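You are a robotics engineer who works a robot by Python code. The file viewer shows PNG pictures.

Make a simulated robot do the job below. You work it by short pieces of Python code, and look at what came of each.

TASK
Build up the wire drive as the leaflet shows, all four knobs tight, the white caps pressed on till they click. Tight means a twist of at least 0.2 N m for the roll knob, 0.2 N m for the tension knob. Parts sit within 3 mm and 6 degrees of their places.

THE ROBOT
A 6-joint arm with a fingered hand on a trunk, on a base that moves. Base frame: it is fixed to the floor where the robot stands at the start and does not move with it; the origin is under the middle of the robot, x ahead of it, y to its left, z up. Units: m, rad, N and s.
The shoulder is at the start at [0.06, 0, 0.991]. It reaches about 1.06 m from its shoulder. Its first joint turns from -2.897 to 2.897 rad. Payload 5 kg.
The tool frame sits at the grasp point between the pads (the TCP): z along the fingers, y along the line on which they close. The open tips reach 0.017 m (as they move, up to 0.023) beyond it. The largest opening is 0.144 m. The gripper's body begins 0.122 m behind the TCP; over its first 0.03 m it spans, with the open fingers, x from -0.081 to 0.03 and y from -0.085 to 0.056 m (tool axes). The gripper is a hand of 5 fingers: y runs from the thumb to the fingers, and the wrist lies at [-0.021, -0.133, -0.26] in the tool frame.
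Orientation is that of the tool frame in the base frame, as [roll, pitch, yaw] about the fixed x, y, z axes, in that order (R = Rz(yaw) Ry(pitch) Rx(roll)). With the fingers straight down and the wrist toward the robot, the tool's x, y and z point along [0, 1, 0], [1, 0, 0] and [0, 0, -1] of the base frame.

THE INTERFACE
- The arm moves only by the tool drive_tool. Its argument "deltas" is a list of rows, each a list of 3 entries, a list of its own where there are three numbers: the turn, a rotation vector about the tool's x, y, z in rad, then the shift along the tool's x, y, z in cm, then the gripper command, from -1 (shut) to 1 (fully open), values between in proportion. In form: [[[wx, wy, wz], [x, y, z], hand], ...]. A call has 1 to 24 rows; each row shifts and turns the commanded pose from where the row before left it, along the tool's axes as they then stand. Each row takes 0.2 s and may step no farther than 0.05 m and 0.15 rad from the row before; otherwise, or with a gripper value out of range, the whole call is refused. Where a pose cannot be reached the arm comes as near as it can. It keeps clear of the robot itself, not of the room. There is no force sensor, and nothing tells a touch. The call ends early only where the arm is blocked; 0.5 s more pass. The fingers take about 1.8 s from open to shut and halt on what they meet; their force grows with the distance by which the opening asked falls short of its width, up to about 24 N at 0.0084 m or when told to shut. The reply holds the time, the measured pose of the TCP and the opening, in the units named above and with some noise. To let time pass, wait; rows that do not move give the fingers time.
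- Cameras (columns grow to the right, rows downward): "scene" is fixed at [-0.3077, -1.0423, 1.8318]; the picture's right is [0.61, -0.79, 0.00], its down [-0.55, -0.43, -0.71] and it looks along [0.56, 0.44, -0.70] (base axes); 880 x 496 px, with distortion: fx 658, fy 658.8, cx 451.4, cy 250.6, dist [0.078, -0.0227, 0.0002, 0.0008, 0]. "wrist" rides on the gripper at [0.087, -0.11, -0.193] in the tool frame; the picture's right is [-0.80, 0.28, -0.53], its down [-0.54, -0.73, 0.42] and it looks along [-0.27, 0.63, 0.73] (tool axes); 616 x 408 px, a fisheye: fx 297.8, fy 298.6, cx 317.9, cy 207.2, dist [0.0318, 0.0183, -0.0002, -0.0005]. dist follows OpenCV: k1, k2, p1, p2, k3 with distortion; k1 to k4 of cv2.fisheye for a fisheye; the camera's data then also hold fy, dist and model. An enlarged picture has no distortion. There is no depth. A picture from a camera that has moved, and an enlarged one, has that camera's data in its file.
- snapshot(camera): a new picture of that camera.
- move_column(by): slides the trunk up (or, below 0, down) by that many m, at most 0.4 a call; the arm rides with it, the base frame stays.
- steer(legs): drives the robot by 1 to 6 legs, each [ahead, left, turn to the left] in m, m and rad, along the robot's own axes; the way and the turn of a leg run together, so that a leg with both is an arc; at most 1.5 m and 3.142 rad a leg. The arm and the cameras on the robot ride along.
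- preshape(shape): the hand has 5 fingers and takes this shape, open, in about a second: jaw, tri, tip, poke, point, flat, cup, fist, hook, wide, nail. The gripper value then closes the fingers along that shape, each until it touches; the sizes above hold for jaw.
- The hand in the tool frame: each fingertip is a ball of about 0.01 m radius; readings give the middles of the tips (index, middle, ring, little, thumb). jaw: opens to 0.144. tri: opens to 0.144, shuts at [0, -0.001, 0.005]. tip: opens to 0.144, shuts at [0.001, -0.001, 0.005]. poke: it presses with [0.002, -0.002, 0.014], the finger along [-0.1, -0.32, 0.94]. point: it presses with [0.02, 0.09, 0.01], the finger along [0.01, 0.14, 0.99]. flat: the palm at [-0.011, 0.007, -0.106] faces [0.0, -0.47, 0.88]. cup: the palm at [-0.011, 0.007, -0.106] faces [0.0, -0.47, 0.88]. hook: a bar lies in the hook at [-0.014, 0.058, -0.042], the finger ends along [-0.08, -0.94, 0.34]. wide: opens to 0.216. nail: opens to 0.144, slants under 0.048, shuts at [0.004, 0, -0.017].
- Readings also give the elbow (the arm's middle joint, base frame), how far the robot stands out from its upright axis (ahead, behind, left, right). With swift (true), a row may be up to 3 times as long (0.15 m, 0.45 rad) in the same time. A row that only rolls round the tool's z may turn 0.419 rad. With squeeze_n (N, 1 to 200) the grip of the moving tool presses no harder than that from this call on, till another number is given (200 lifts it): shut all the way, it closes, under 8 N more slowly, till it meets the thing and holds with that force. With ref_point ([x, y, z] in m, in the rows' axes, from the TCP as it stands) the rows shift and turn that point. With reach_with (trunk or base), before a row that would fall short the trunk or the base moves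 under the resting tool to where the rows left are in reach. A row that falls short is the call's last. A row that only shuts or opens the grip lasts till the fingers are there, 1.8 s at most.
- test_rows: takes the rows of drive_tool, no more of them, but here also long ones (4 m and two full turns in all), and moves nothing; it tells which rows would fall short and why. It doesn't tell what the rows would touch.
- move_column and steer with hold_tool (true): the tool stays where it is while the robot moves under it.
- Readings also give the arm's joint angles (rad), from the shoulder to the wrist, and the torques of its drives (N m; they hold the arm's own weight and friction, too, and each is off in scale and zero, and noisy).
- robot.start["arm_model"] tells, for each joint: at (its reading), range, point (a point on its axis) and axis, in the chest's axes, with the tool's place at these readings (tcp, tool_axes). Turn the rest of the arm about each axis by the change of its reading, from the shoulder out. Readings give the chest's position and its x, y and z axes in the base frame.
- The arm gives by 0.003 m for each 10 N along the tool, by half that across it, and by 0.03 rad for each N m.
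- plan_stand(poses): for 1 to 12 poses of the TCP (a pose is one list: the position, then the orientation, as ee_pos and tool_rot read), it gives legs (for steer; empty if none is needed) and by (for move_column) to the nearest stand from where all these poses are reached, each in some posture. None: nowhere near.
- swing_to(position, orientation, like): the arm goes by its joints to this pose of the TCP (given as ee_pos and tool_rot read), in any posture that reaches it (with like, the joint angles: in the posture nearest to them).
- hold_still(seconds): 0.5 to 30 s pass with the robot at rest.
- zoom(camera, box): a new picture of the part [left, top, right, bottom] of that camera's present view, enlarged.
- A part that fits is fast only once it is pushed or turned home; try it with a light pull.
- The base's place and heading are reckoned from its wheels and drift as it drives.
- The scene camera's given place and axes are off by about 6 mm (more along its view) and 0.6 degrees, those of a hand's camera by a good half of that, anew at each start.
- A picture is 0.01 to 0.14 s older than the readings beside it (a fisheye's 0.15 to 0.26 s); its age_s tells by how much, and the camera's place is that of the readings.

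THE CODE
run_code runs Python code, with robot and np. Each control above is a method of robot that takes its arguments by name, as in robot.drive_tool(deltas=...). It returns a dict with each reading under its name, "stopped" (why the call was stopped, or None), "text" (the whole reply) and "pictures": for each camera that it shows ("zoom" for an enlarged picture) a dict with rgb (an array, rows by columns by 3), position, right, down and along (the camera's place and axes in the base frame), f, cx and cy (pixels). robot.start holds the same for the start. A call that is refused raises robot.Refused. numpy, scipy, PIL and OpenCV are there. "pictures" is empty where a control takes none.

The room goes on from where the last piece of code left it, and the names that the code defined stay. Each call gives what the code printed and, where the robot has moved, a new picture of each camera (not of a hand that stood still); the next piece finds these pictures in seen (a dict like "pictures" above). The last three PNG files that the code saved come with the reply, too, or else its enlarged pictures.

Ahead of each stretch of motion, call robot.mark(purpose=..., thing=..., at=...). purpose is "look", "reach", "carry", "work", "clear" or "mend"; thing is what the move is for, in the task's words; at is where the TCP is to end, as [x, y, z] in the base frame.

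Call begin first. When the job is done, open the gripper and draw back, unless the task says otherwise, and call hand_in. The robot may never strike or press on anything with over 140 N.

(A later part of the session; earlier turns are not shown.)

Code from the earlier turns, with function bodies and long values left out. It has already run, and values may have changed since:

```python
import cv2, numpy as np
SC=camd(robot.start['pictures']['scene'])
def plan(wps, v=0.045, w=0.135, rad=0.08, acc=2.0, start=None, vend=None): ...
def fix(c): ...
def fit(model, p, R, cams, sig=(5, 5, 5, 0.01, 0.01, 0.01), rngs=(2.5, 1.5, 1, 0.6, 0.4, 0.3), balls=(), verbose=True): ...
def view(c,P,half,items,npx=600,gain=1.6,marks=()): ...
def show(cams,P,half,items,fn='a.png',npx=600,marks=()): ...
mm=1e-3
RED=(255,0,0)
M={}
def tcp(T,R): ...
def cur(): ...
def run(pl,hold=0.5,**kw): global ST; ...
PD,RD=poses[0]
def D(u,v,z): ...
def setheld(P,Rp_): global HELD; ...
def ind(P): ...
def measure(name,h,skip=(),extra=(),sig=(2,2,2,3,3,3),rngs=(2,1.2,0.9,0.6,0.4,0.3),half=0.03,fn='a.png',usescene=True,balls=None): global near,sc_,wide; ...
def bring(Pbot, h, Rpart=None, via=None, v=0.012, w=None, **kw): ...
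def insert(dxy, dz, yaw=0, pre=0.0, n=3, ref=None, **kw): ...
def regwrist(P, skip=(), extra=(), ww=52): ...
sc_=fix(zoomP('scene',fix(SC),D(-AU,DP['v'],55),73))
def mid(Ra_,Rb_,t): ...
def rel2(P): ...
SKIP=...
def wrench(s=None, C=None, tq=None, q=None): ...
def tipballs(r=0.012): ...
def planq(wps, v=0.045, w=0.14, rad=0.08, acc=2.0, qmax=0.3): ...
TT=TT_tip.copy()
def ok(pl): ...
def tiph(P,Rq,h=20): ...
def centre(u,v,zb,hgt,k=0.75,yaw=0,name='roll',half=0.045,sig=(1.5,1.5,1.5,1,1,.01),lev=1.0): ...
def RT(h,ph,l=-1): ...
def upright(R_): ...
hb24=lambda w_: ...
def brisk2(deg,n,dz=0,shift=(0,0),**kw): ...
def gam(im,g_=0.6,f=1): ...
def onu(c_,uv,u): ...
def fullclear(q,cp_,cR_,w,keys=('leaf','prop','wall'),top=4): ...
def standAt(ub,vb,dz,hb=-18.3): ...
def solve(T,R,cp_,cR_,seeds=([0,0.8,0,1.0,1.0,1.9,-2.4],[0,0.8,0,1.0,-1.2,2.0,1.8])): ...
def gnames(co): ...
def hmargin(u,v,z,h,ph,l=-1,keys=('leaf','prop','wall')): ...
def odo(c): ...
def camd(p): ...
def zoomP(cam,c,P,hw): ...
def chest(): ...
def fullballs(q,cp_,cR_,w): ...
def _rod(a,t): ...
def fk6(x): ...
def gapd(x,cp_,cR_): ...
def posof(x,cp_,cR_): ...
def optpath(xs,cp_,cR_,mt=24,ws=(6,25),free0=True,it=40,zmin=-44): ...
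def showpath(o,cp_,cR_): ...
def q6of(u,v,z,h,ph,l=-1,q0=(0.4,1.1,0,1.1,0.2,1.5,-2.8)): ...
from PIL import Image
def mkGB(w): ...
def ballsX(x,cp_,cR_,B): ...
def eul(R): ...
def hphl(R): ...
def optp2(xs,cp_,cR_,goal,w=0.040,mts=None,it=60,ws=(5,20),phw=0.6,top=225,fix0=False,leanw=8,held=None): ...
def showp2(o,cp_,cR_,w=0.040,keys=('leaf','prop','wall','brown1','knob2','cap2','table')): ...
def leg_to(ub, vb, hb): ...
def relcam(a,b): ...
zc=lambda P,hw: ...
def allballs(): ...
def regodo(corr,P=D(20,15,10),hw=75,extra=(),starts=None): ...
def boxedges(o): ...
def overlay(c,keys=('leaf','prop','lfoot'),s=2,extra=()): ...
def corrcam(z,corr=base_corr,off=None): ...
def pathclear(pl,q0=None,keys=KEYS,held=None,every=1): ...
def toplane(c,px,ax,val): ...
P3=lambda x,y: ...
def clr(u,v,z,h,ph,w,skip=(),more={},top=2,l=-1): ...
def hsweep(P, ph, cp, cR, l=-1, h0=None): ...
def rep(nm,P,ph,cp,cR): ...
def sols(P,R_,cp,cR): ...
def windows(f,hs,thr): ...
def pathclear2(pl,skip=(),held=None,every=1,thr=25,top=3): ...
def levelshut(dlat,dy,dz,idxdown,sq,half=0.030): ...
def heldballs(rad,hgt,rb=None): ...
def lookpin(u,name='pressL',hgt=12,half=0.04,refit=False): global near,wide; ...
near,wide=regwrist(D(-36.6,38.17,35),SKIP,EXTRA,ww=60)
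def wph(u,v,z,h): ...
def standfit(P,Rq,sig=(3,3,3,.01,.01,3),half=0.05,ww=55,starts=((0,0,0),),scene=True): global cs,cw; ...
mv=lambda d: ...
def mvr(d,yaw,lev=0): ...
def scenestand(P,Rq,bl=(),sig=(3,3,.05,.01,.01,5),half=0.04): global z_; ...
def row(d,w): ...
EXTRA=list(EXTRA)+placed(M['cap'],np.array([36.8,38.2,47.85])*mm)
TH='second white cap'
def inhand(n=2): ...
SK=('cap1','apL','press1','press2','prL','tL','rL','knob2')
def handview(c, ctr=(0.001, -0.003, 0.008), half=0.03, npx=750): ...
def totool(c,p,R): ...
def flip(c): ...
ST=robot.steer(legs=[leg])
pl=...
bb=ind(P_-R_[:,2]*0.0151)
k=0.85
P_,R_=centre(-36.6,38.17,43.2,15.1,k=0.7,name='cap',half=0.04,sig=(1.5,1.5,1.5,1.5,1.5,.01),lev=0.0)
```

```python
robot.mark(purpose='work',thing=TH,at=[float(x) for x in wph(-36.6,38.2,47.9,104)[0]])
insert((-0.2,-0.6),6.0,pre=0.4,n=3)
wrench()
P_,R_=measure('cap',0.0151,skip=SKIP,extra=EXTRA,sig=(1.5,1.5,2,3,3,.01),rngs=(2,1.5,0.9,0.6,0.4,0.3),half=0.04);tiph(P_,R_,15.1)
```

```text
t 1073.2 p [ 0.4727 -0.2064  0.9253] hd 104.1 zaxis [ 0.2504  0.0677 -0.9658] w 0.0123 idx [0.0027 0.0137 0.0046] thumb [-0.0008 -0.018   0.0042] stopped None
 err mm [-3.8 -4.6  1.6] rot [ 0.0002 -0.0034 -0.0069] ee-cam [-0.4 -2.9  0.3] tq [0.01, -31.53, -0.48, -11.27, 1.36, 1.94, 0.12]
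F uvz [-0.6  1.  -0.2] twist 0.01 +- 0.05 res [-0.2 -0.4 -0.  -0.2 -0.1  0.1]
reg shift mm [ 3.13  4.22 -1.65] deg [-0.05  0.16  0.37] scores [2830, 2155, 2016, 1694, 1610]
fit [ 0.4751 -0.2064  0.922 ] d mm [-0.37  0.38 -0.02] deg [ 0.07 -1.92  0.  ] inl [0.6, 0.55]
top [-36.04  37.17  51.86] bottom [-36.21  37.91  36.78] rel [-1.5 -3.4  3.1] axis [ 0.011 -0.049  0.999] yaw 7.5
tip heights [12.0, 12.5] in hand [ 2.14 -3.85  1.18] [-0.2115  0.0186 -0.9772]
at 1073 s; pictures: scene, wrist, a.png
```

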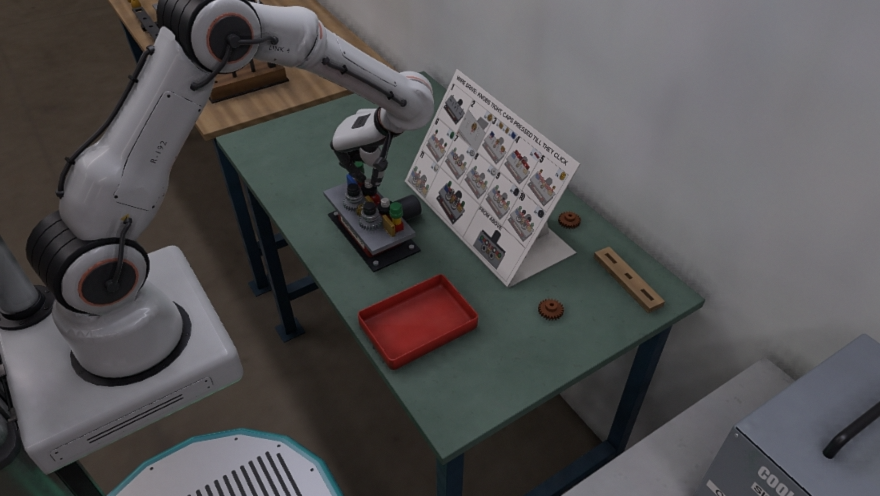

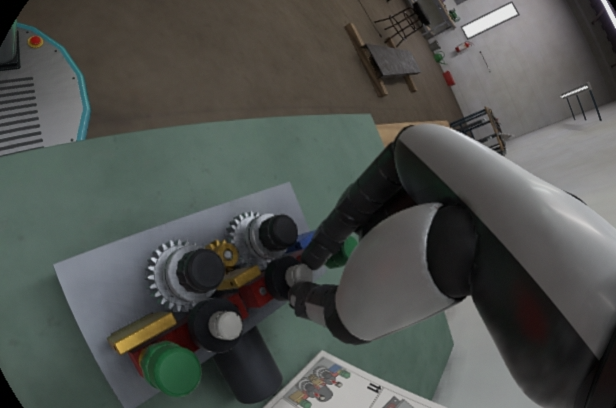

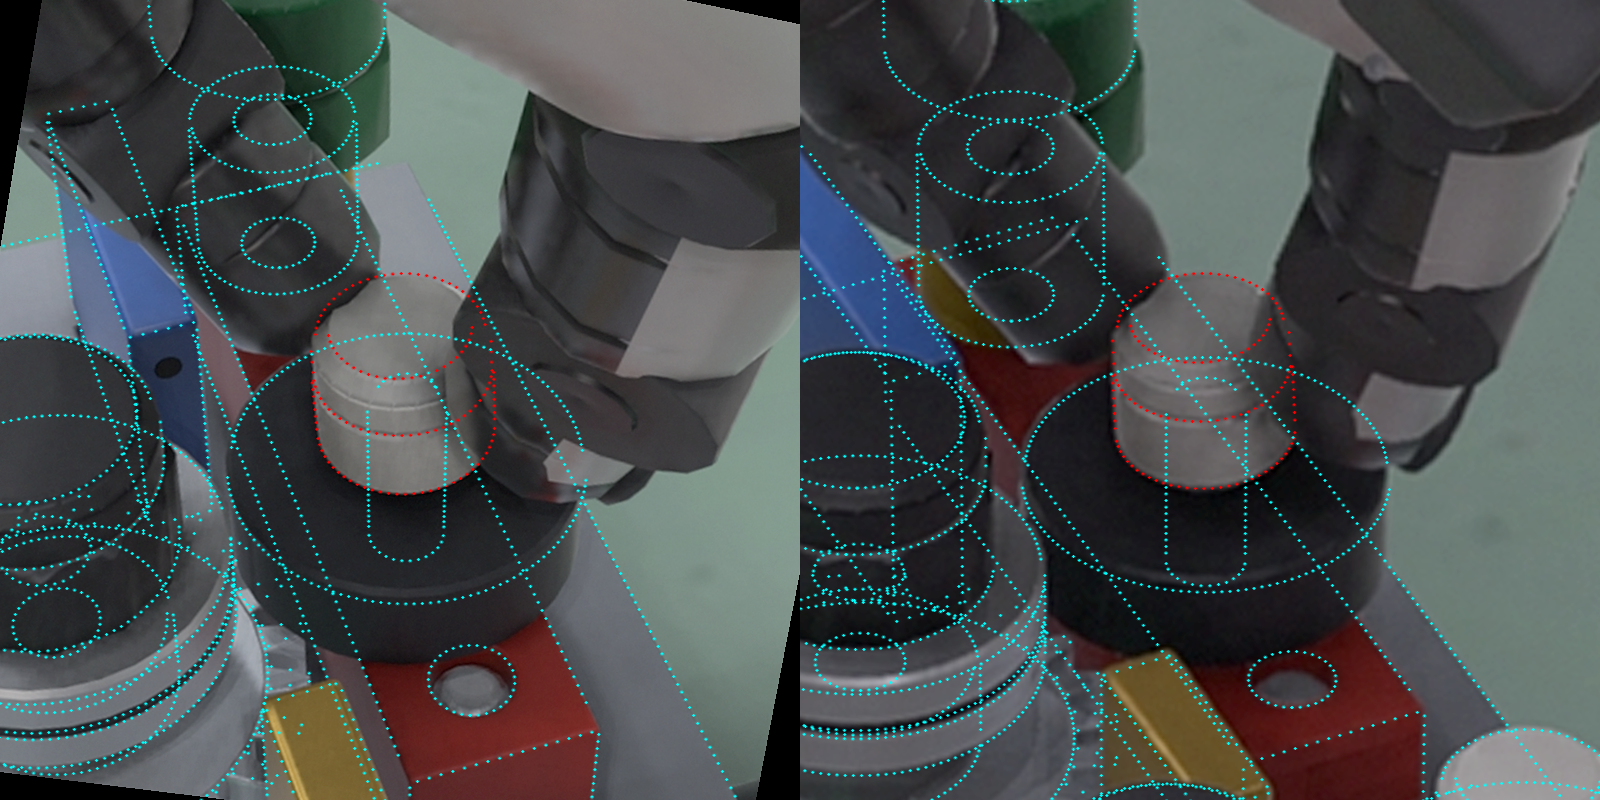

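```python
insert((-0.3,0.7),4.2,pre=0.6,n=2)
wrench()
P_,R_=measure('cap',0.0151,skip=SKIP,extra=EXTRA,sig=(1.5,1.5,2.5,3,3,.01),rngs=(2.5,1.5,0.9,0.6,0.4,0.3),half=0.04);tiph(P_,R_,15.1)
```

```text
t 1074.5 p [ 0.4745 -0.2076  0.9227] hd 103.9 zaxis [ 0.2493  0.0659 -0.9662] w 0.0129 idx [0.0024 0.0144 0.0046] thumb [-0.0008 -0.018   0.0042] stopped None
 err mm [-2.1 -5.4  3.2] rot [-0.0005 -0.0014 -0.0086] ee-cam [-0.5 -0.6 -0.2] tq [-0.4, -30.61, -0.49, -10.27, 1.31, 1.65, 0.1]
F uvz [0.4 0.5 2.9] twist 0.03 +- 0.05 res [-0.2 -1.4  0.9  0.1 -0.4  0. ]
reg shift mm [ 2.45  5.13 -2.14] deg [0.04 0.09 0.49] scores [2795, 1831, 1627, 1607, 1383]
fit [ 0.4761 -0.2065  0.9194] d mm [-0.14  0.08  0.55] deg [-0.23  2.82 -0.  ] inl [0.6, 0.52]
top [-36.18  38.12  49.3 ] bottom [-36.06  38.16  34.21] rel [-1.7 -3.3  3.7] axis [-0.008 -0.003  1.   ] yaw 7.5
tip heights [11.4, 12.2] in hand [ 2.11 -3.74  0.62] [-0.2588  0.0102 -0.9659]
at 1075 s; pictures: scene, wrist, a.png
```

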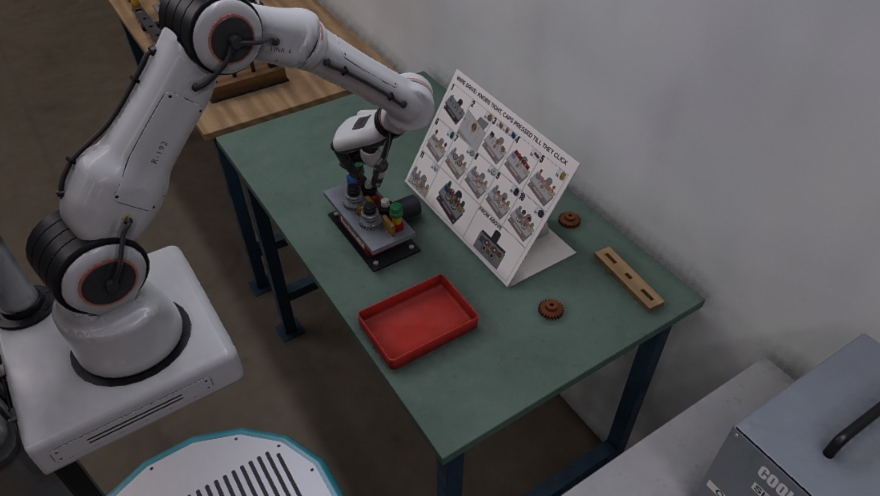

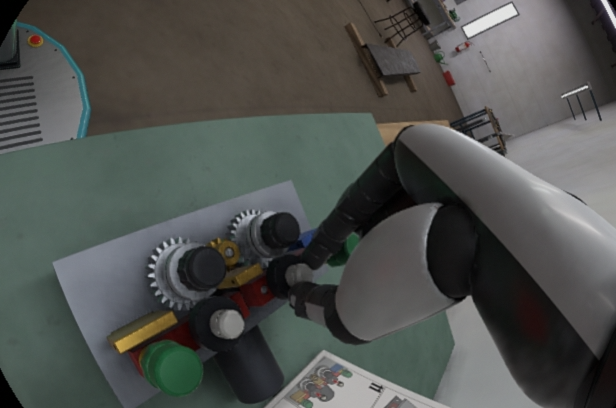

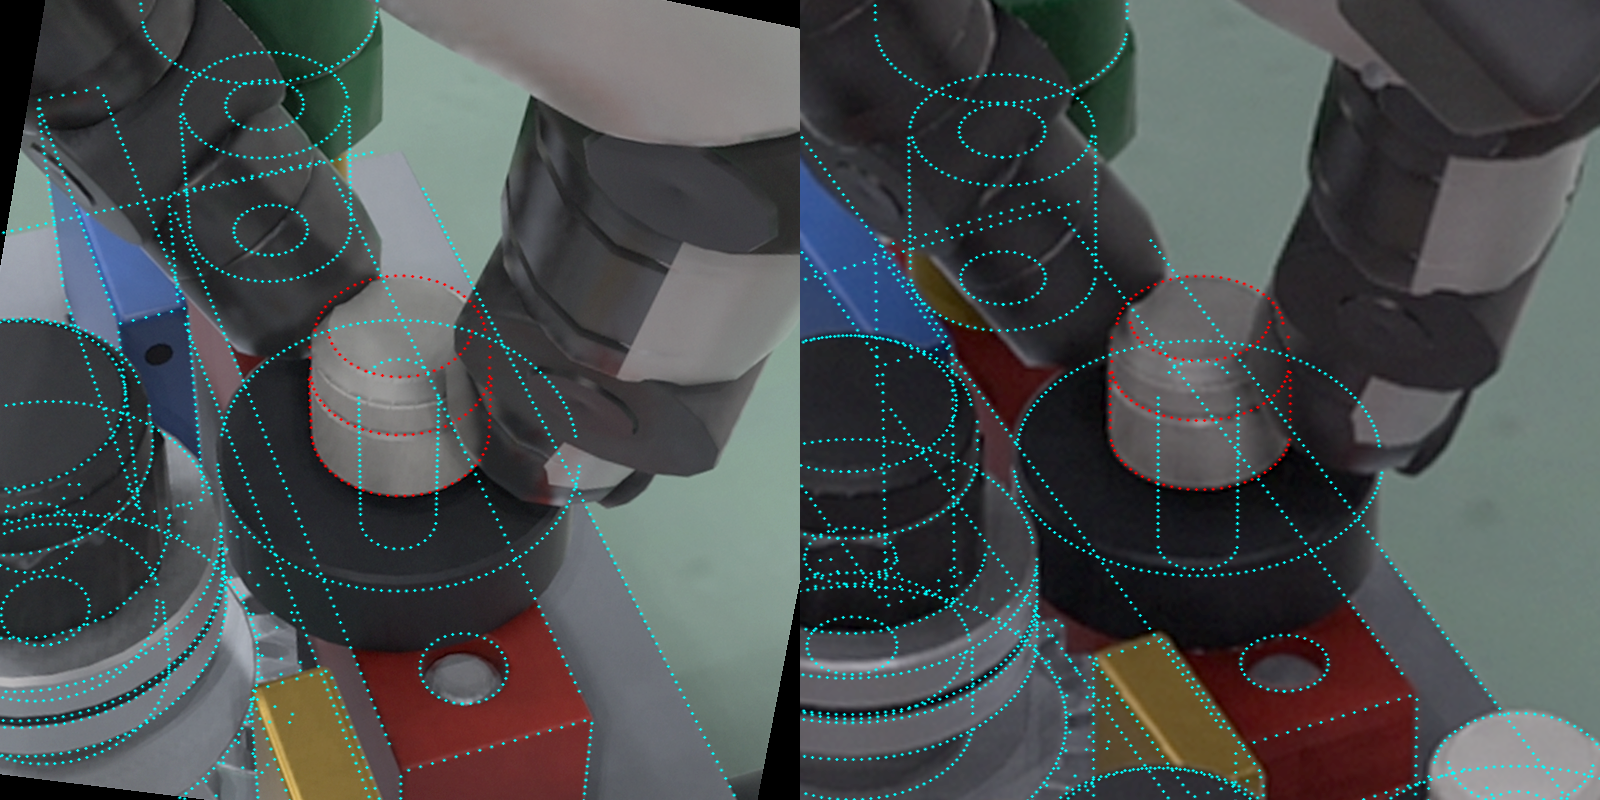

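```python
insert((0,0),4.5,n=3,squeeze_n=20)
wrench()
P_,R_=measure('cap',0.0151,skip=SKIP,extra=EXTRA,sig=(1.5,1.5,3,2,2,.01),rngs=(2.5,1.5,0.9,0.6,0.4,0.3),half=0.04);tiph(P_,R_,15.1)
```

```text
t 1075.9 p [ 0.4762 -0.2066  0.9208] hd 103.9 zaxis [ 0.2532  0.0689 -0.965 ] w 0.0129 idx [0.003  0.0141 0.0048] thumb [-0.0008 -0.018   0.0042] stopped None
 err mm [-0.7 -4.2  4.7] rot [ 0.0025 -0.0055 -0.0088] ee-cam [-1.8 -1.6 -1.3] tq [-0.73, -26.53, -0.45, -8.1, 0.68, 1.24, 0.08]
F uvz [0.7 1.  9.2] twist -0.03 +- 0.05 res [ 0.1 -0.7  0.7  0.2 -0.2 -0.1]
reg shift mm [ 1.8   4.82 -1.85] deg [-0.14  0.22  0.43] scores [2776, 1890, 1784, 1414, 1303]
fit [ 0.476  -0.2064  0.9186] d mm [-1.12 -0.61  0.84] deg [ 0.6 -0.1  0. ] inl [0.59, 0.54]
top [-36.26  38.04  48.47] bottom [-36.31  38.08  33.37] rel [-2.8 -3.9  4.5] axis [ 0.003 -0.003  1.   ] yaw 7.4
tip heights [10.0, 11.5] in hand [ 3.09 -4.05 -0.52] [-0.2546  0.0004 -0.967 ]
at 1076 s; pictures: scene, wrist, a.png
```

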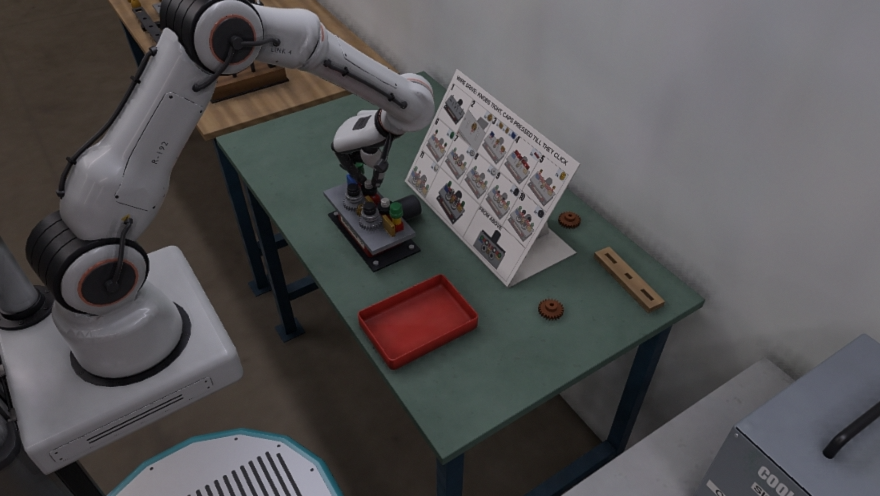

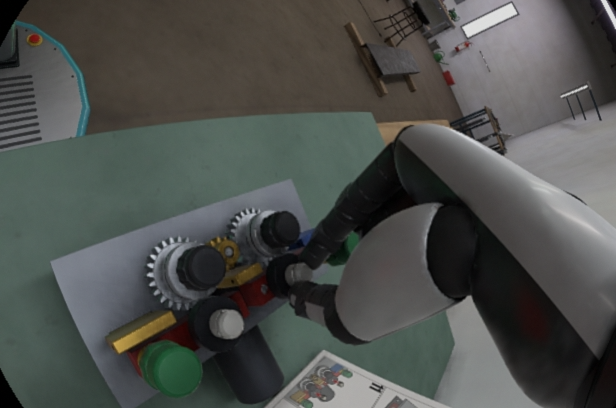

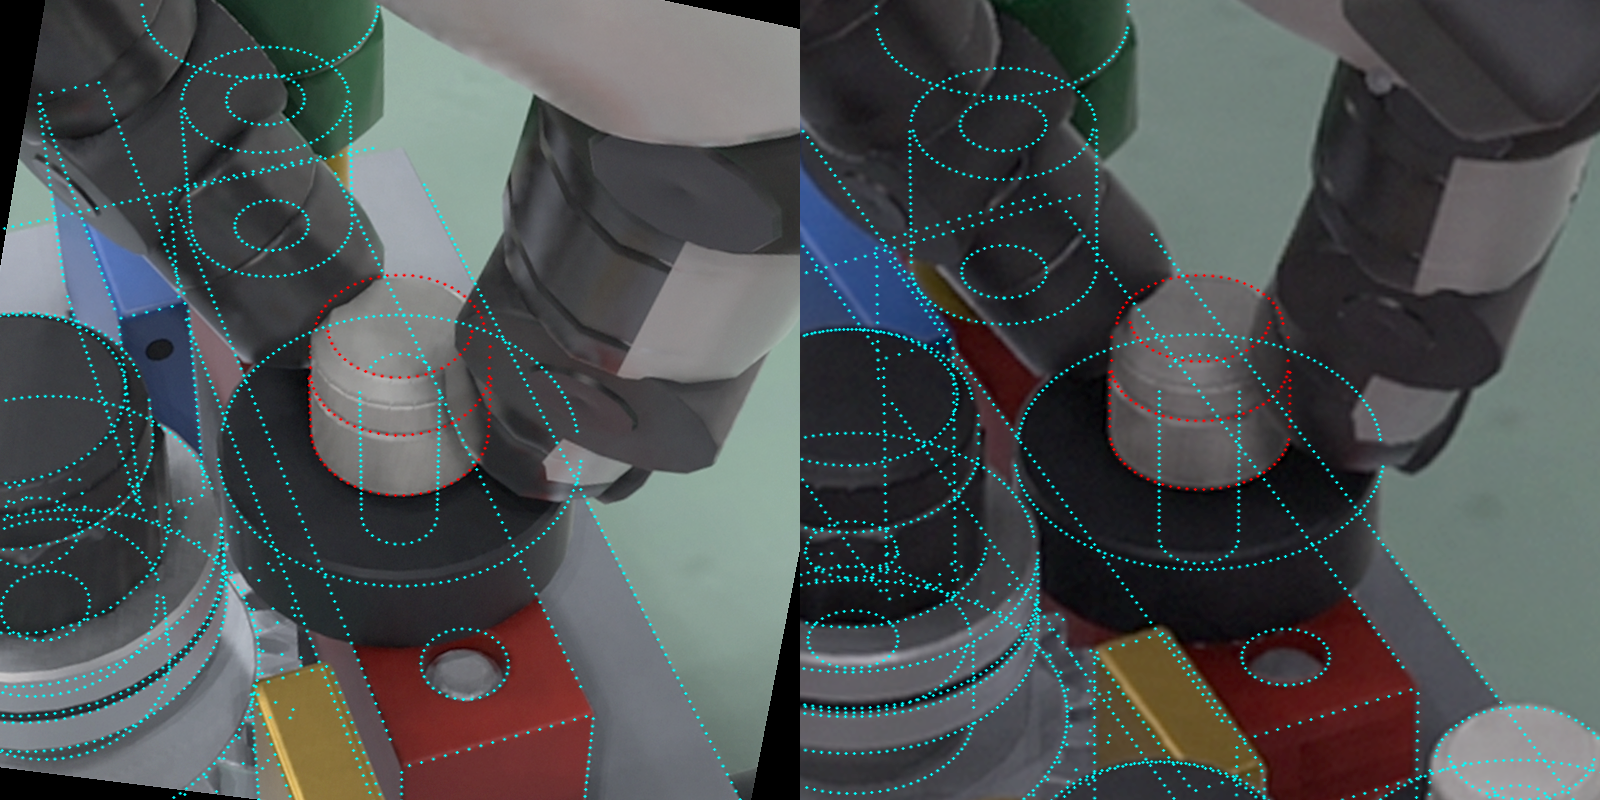

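```python
def zonly(u,v,cams,z0=48):
    out=[]
    for c in cams:
        a,b=fit(M['cap'],D(u,v,z0),RD,[c],sig=(.01,.01,2,.01,.01,.01),rngs=(1.5,0.9,0.6,0.4,0.3),balls=tipballs(0.0105),verbose=False);out.append(round(ind(a)[2],2))
    return out
n2,w2=regwrist(D(0,38,44),SKIP,EXTRA,ww=80);s2=fix(zoomP('scene',fix(SC),D(0,38,44),73))
print('left',zonly(-36.6,38.17,[near,n2,sc_,s2]),'right',zonly(36.8,38.2,[n2,s2]))
for u in (-36.6,36.8):
    a,b=fit(M['cap'],D(u,38.2,48),RD,[n2,s2],sig=(1,1,2,.01,.01,.01),rngs=(1.5,0.9,0.6,0.4,0.3),balls=tipballs(0.0105),verbose=False);print(ind(a))
    a,b=fit(M['pressL'],D(u,38.2,31.8),RD,[n2,s2],sig=(1,1,2,.01,.01,.01),rngs=(1.5,0.9,0.6,0.4,0.3),balls=tipballs(0.0105),verbose=False);print('  roll',ind(a))
Image.fromarray(np.vstack([np.hstack([view(c_,D(u,38.2,40),0.025,[(M['cap'],D(u,38.2,47.85),RD,RED)],700,gain=1.6) for u in (-36.6,36.8)]) for c_ in (n2,s2)])).save('b.png')
```

```text
reg shift mm [ 2.07  4.79 -1.81] deg [-0.08  0.23  0.42] scores [3579, 2363, 2215, 1868, 1715]
left [np.float64(48.0), np.float64(47.98), np.float64(48.27), np.float64(48.09)] right [np.float64(48.02), np.float64(47.9)]
[-36.4971  38.1337  48.1332]
  roll [-36.8829  38.1152  32.0564]
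[36.8077 38.3279 47.8678]
  roll [37.3296 38.1725 32.3436]
at 1076 s; pictures: b.png
```

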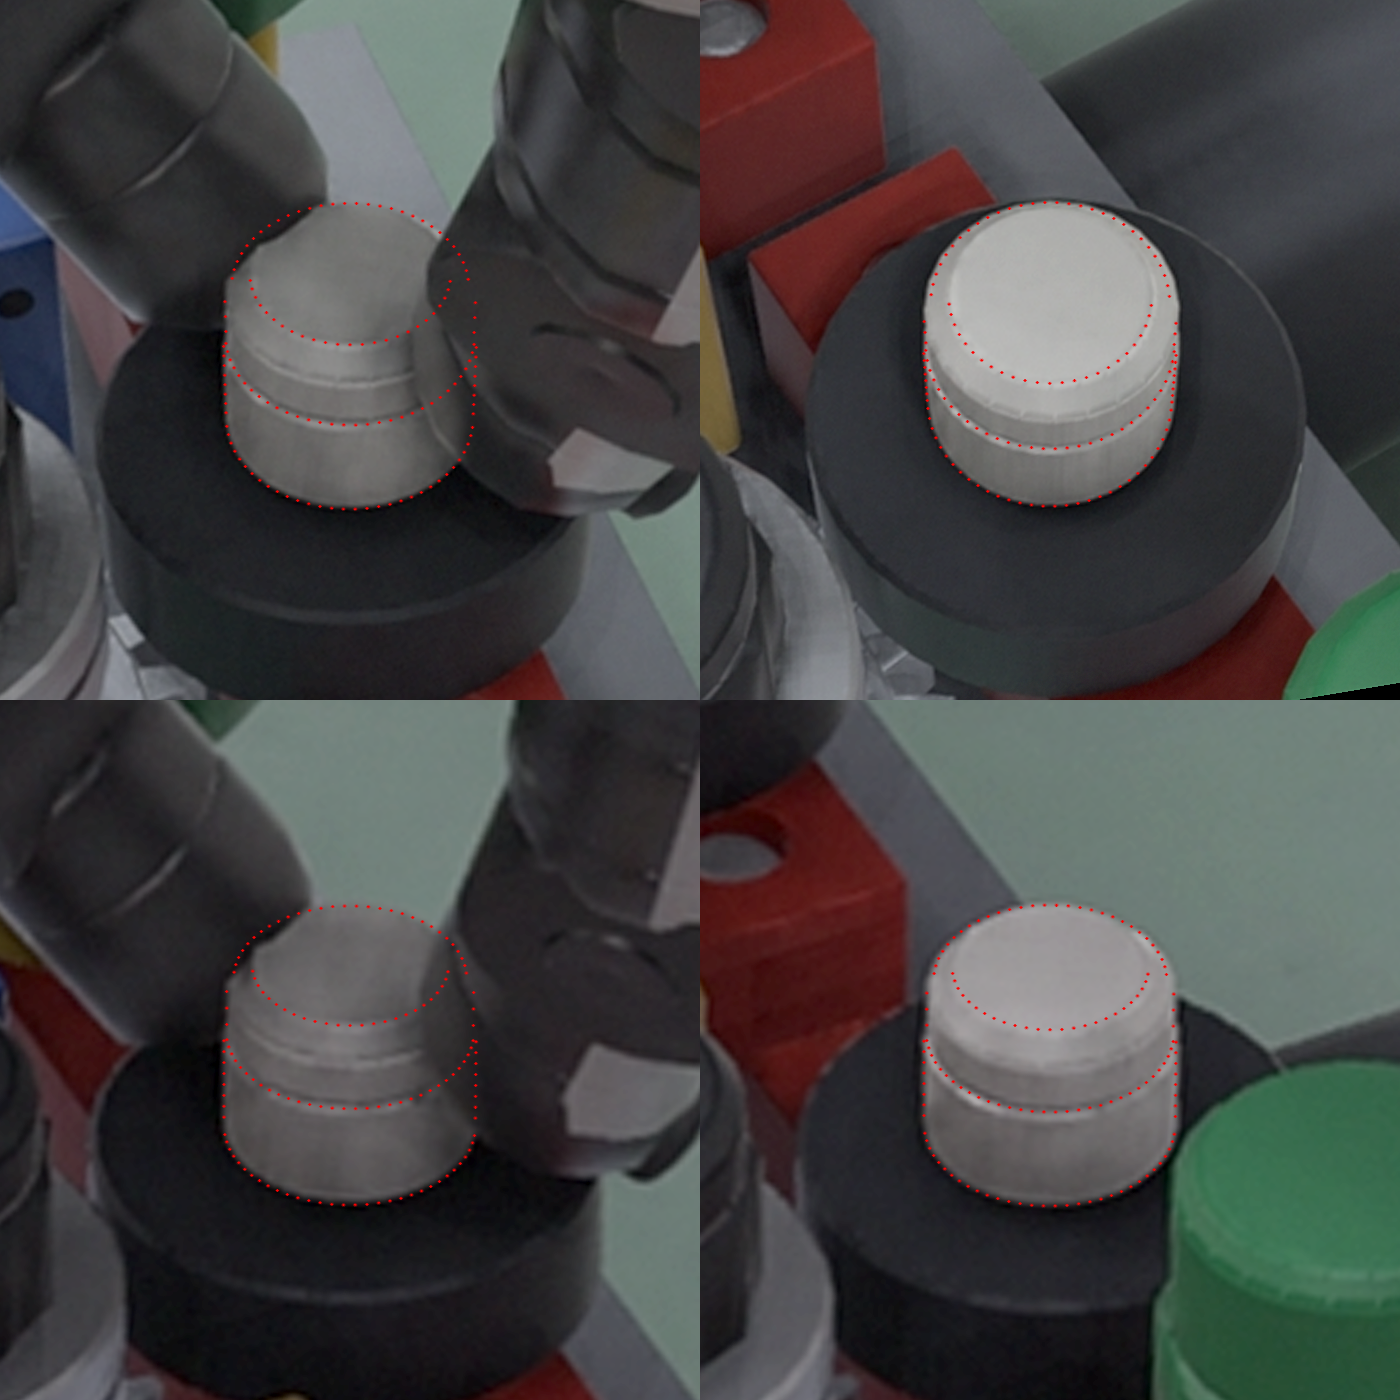

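```python
p,R=cur();R0=R
run(dict(rows=[row([0,0,k],0) for k in (3.5,3.0,2.0)],P=[p+[0,0,0.003]],R=[R],w=0),hold=0,squeeze_n=14)
wrench()
near,wide=regwrist(D(-36.6,38.2,44),SKIP,EXTRA);sc_=fix(zoomP('scene',fix(SC),D(-36.6,38.2,44),73))
print('left',zonly(-36.6,38.17,[near,sc_]),'rel',rel2(D(-36.6,38.17,48)));wrench()
show([near,sc_],D(-36.6,38.2,40),0.035,[(M['cap'],D(-36.6,38.17,48),RD,RED)],npx=750)
```

```text
t 1076.9 p [ 0.4756 -0.2048  0.9238] hd 104.0 zaxis [ 0.2499  0.0675 -0.9659] w 0.0117 idx [0.0009 0.0136 0.005 ] thumb [-0.0001 -0.016   0.0038] stopped None
 err mm [-4.2 -7.9  3.8] rot [ 0.002  -0.0045 -0.0138] ee-cam [-1.7 -4.   0.3] tq [0.13, -31.79, -0.73, -11.52, 1.19, 1.9, 0.17]
F uvz [-1.2  1.1 -0.4] twist 0.02 +- 0.05 res [-1.1 -0.5 -1.1 -0.9 -0.4  0.7]
reg shift mm [ 1.26  2.71 -2.51] deg [-0.05  0.11  0.51] scores [2773, 2758, 2717, 2687, 1702]
left [np.float64(48.04), np.float64(48.11)] rel [ 2.22 -2.83  1.66]
F uvz [-1.2  1.1 -0.4] twist 0.02 +- 0.05 res [-1.1 -0.5 -1.1 -0.9 -0.4  0.7]
at 1077 s; pictures: scene, wrist, a.png
```

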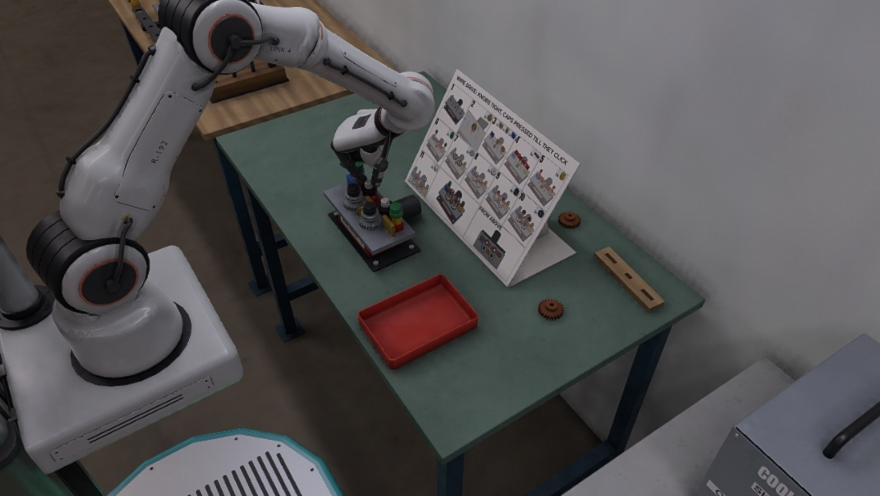

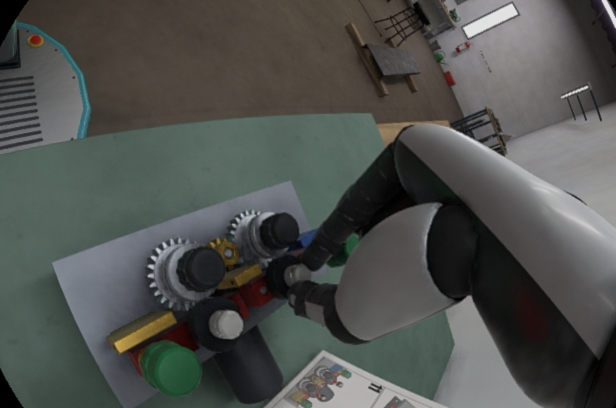

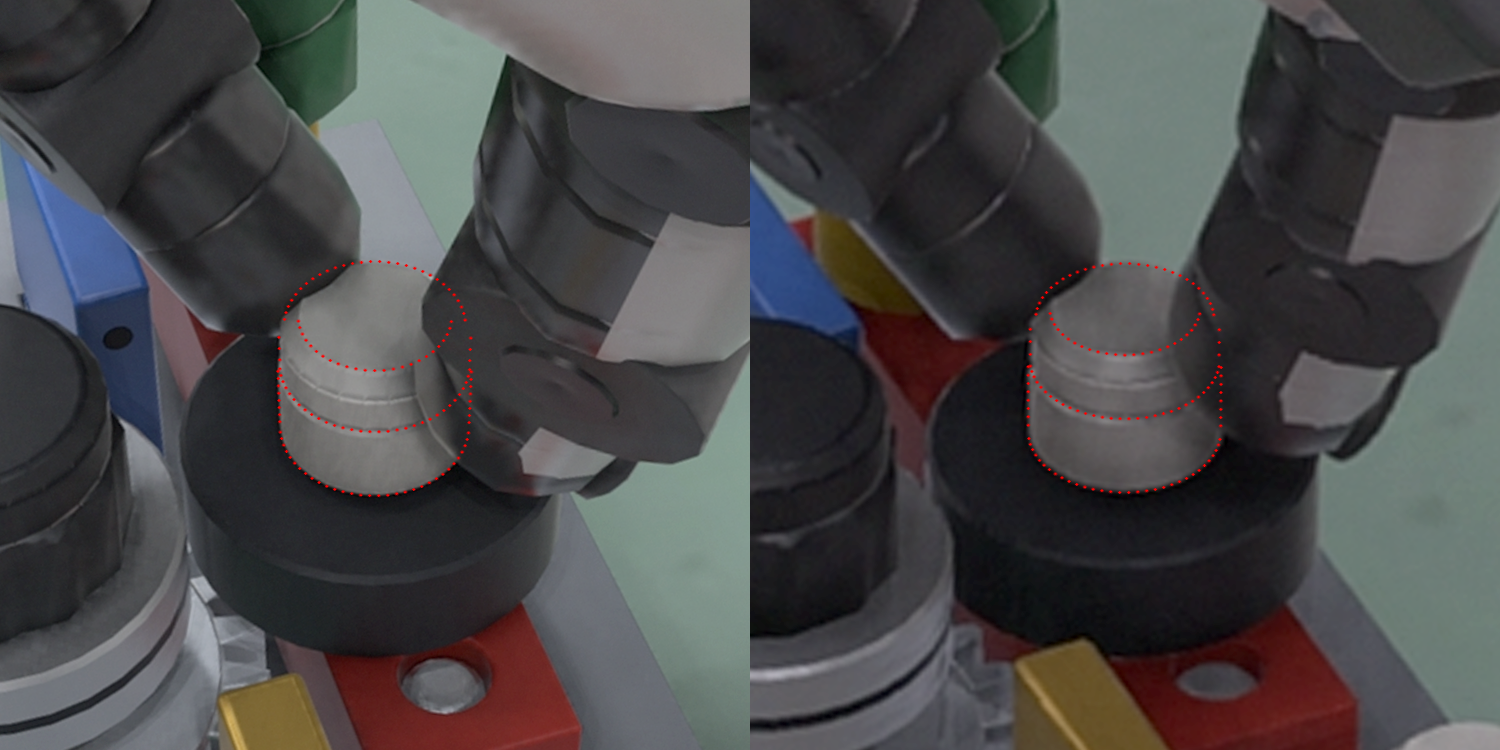

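```python
p,R=cur();R0=R
run(dict(rows=[row([0,0,2.2],0)],P=[p+[0,0,0.002]],R=[R],w=0),hold=0)
wrench()
near,wide=regwrist(D(-36.6,38.2,44),SKIP,EXTRA);sc_=fix(zoomP('scene',fix(SC),D(-36.6,38.2,44),73))
print('left',zonly(-36.6,38.17,[near,sc_]),'rel',rel2(D(-36.6,38.17,48)))
show([near,sc_],D(-36.6,38.2,40),0.035,[(M['cap'],D(-36.6,38.17,48),RD,RED)],npx=750)
cp_,cR_=chest()
for h,ph in ((104,0),(104,-3),(100,0),(108,0)):
    print(h,ph,q6of(-36.6,38.2,56,h,ph,q0=ST['joint angles']).round(2),clr(-36.6,38.2,54,h,ph,0.0,skip=SK+('cap2',),top=3))
```

```text
t 1077.6 p [ 0.4741 -0.2041  0.9301] hd 104.0 zaxis [ 0.251   0.0689 -0.9655] w 0.0091 idx [0.0022 0.0079 0.0034] thumb [-0.0008 -0.009   0.0016] stopped None
 err mm [-2.8 -2.1  6.8] rot [ 0.0024 -0.003  -0.0092] ee-cam [ 0.7 -4.2  0.5] tq [0.92, -28.84, -0.09, -10.7, 0.79, 1.32, 0.09]
F uvz [-1.9  0.2  3.3] twist -0.01 +- 0.05 res [ 0.1  1.1 -0.7 -0.1  0.3 -0. ]
reg shift mm [ 3.08  2.52 -2.41] deg [-0.08  0.12  0.49] scores [2904, 2899, 2899, 2413, 2049]
left [np.float64(47.98), np.float64(48.13)] rel [ 2.58 -3.18 -4.78]
104 0 [-0.21  0.82  1.35  0.19  1.54 -2.66] [(10.2, 'idx', 'kL'), (11.0, 'idx', 'bkL'), (17.3, 'idx', 'roL')]
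104 -3 [-0.22  0.86  1.29  0.14  1.61 -2.63] [(9.4, 'idx', 'kL'), (11.0, 'idx', 'bkL'), (17.2, 'inail', 'roL')]
100 0 [-0.21  0.8   1.39  0.24  1.48 -2.61] [(9.0, 'idx', 'kL'), (11.6, 'idx', 'bkL'), (17.7, 'idx', 'roL')]
108 0 [-0.22  0.84  1.31  0.14  1.6  -2.72] [(10.3, 'idx', 'bkL'), (11.3, 'idx', 'kL'), (16.9, 'inail', 'roL')]
at 1078 s; pictures: scene, wrist, a.png
```

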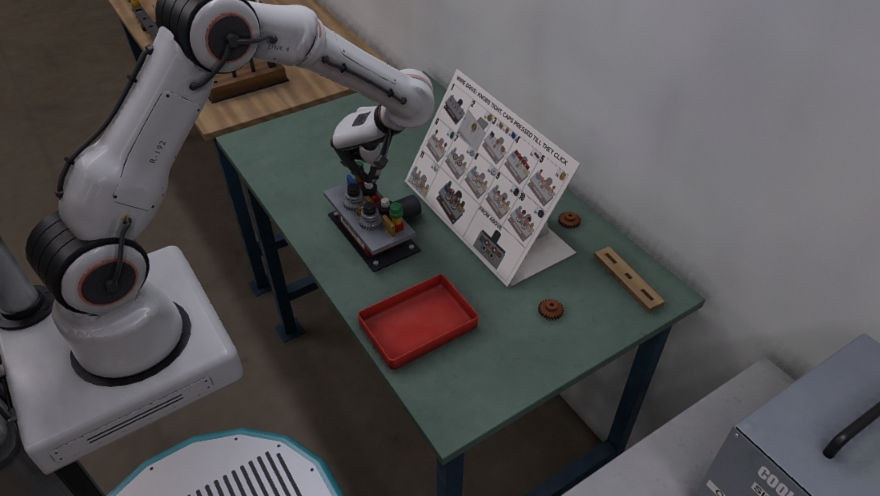

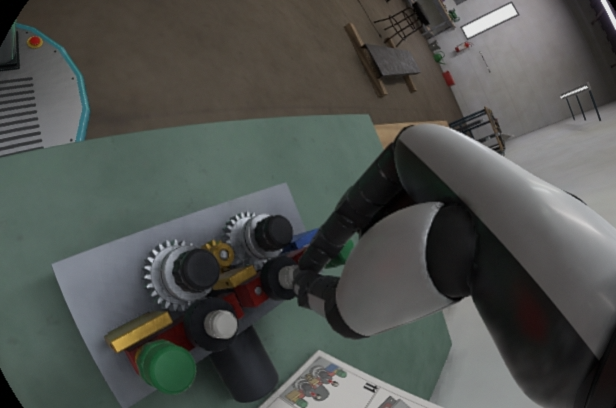

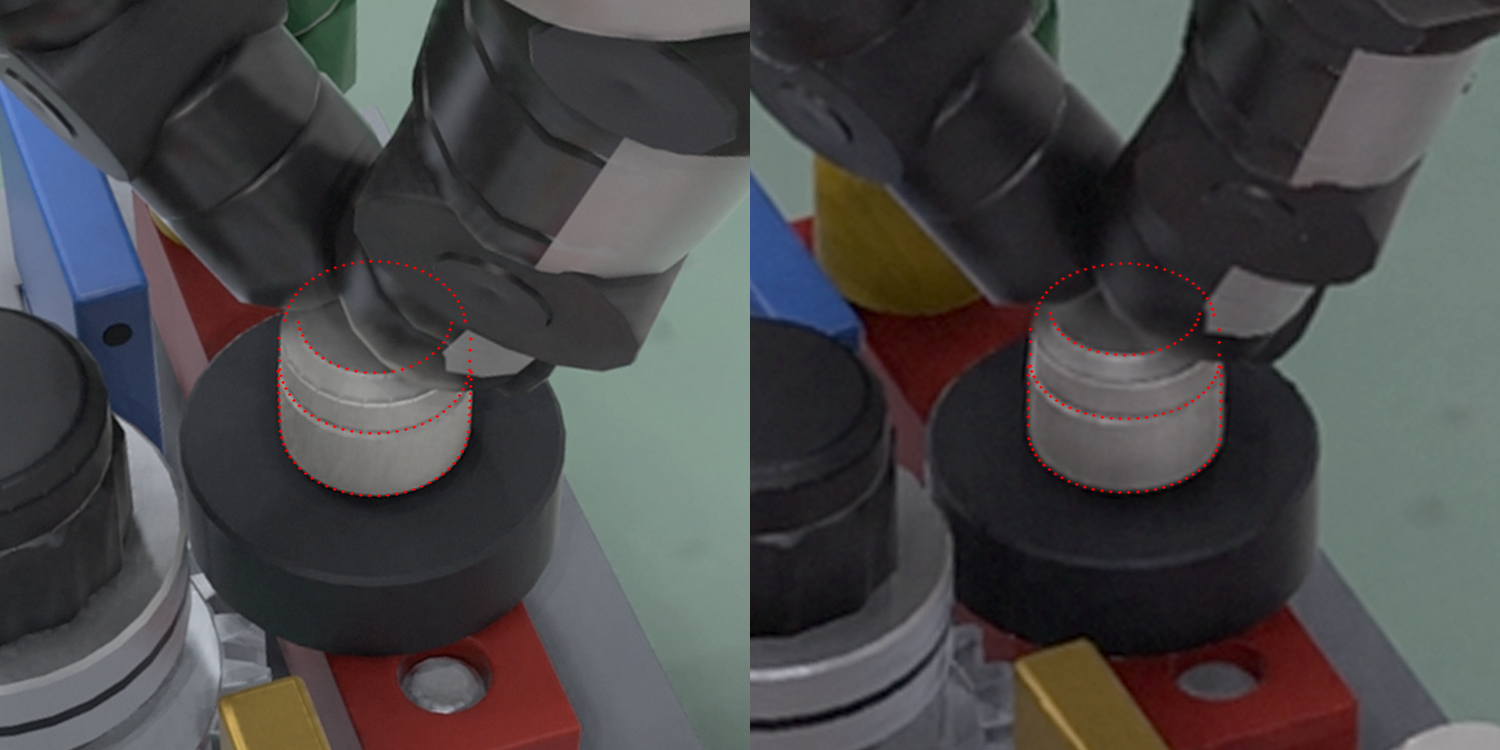

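```python
p,R=cur();R1=RT(104,0,-1);e=np.r_[R1[:2,1],0];e/=np.linalg.norm(e);la=np.array([-e[1],e[0],0])
T0=p+R@TT;T1=D(-36.6,38.17,48)-(la*-1.5+e*-0.5+np.array([0,0,-14.0]))*mm;T1[:2]=T0[:2]+0.8*(T1[:2]-T0[:2])
Rm=mid(R,R1,0.15)
pl=plan([(tcp(T0+[0,0,0.008],Rm),Rm,0),(tcp(T1,R1),R1,0)],v=0.006,w=0.07,rad=0.004,acc=1.5)
if ok(pl):
    run(pl,squeeze_n=20)
    wrench()
    near,wide=regwrist(D(-36.6,38.2,44),SKIP,EXTRA);sc_=fix(zoomP('scene',fix(SC),D(-36.6,38.2,44),73))
    print('left',zonly(-36.6,38.17,[near,sc_]),'rel',rel2(D(-36.6,38.17,48)))
    show([near,sc_],D(-36.6,38.2,44),0.035,[(M['cap'],D(-36.6,38.17,48),RD,RED)],npx=750)
```

```text
rows 6 ikerr 0.0000 maxdq 0.08 sv 0.097 q4 1.35..1.62 q [-0.21  0.81  0.    1.35  0.19  1.55 -2.66] leaf ('tip', np.float64(0.157))
every row is in reach
t 1079.8 p [ 0.4708 -0.2088  0.9369] hd 103.8 zaxis [-0.0121  0.0164 -0.9998] w 0.0003 idx [0.0024 0.0065 0.0062] thumb [ 0.0004 -0.0087  0.0041] stopped None
 err mm [-5.  -4.5  0. ] rot [-0.0005  0.0079 -0.004 ] ee-cam [ 0.7 -2.7  0.6] tq [0.12, -35.37, -0.58, -12.23, 1.61, 1.77, 0.0]
F uvz [-0.  -0.5  0.1] twist 0.04 +- 0.05 res [ 0.1 -1.4  1.2  0.3 -0.3 -0.1]
reg shift mm [ 3.12  3.71 -1.23] deg [0.15 0.04 0.49] scores [2814, 2499, 2415, 1692, 1681]
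left [np.float64(48.14), np.float64(48.17)] rel [ -2.68  -0.61 -12.77]
at 1080 s; pictures: scene, wrist, a.png
```

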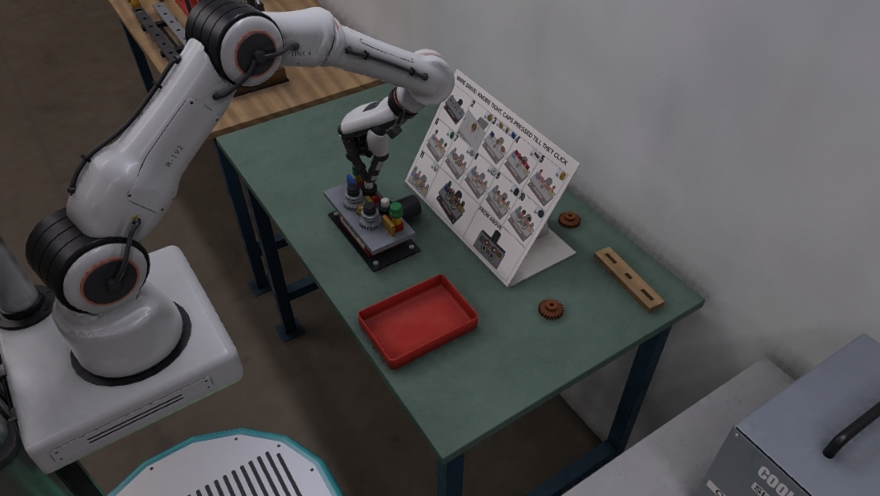

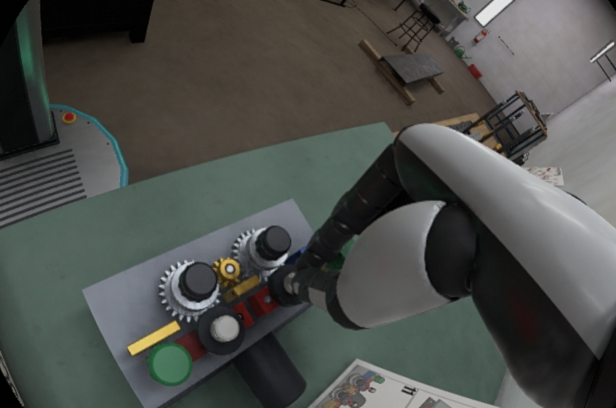

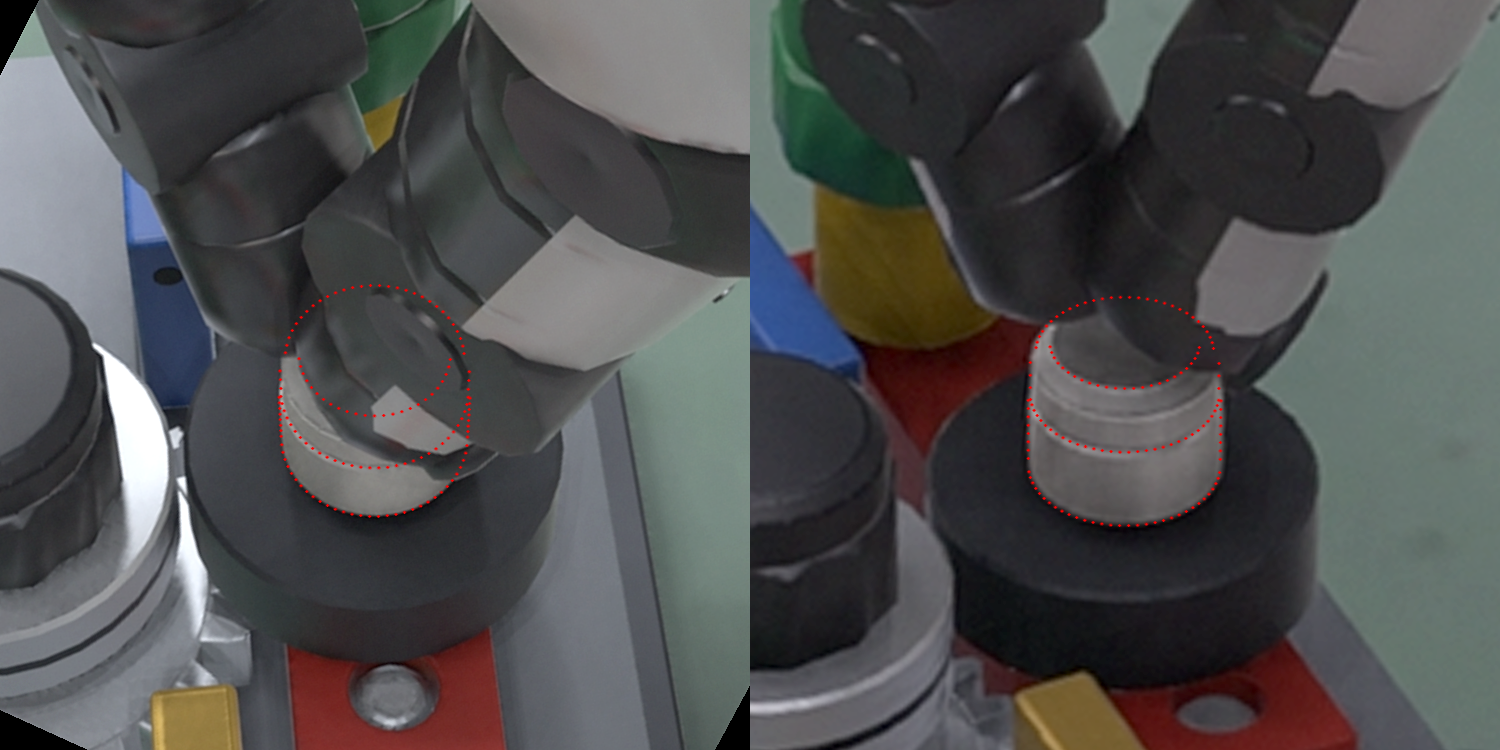

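```python
p,R=cur();R0=R;e=np.r_[R[:2,1],0];e/=np.linalg.norm(e);la=np.array([-e[1],e[0],0])
run(dict(rows=[row(la*-0.5+[0,0,-2.5],0)]+[row([0,0,-k],0) for k in (3.5,4,4,3)],P=[p+[0,0,-0.017]],R=[R],w=0),hold=0)
wrench()
near,wide=regwrist(D(-36.6,38.2,44),SKIP,EXTRA);sc_=fix(zoomP('scene',fix(SC),D(-36.6,38.2,44),73))
print('left',zonly(-36.6,38.17,[near,sc_]),'rel',rel2(D(-36.6,38.17,48)))
show([near,sc_],D(-36.6,38.2,44),0.035,[(M['cap'],D(-36.6,38.17,48),RD,RED)],npx=750)
```

```text
t 1081.3 p [ 0.4733 -0.2077  0.9313] hd 103.5 zaxis [-0.0104  0.0285 -0.9995] w 0.0003 idx [0.0031 0.0058 0.0064] thumb [-0.0007 -0.0093  0.0038] stopped None
 err mm [-0.7 -2.5 12.6] rot [ 0.0095 -0.0022 -0.0126] ee-cam [-1.  -2.6  0.3] tq [0.66, -22.8, -0.26, -8.49, -0.19, -2.25, -0.7]
F uvz [ 1.6 -6.7 23.7] twist 0.03 +- 0.05 res [ 0.3 -0.1  0.4  0.2  0.  -0.2]
reg shift mm [ 1.67  4.28 -2.12] deg [0.02 0.12 0.5 ] scores [2777, 2295, 1945, 1783, 1394]
left [np.float64(48.28), np.float64(48.17)] rel [-1.31 -2.06 -6.25]
at 1081 s; pictures: scene, wrist, a.png
```

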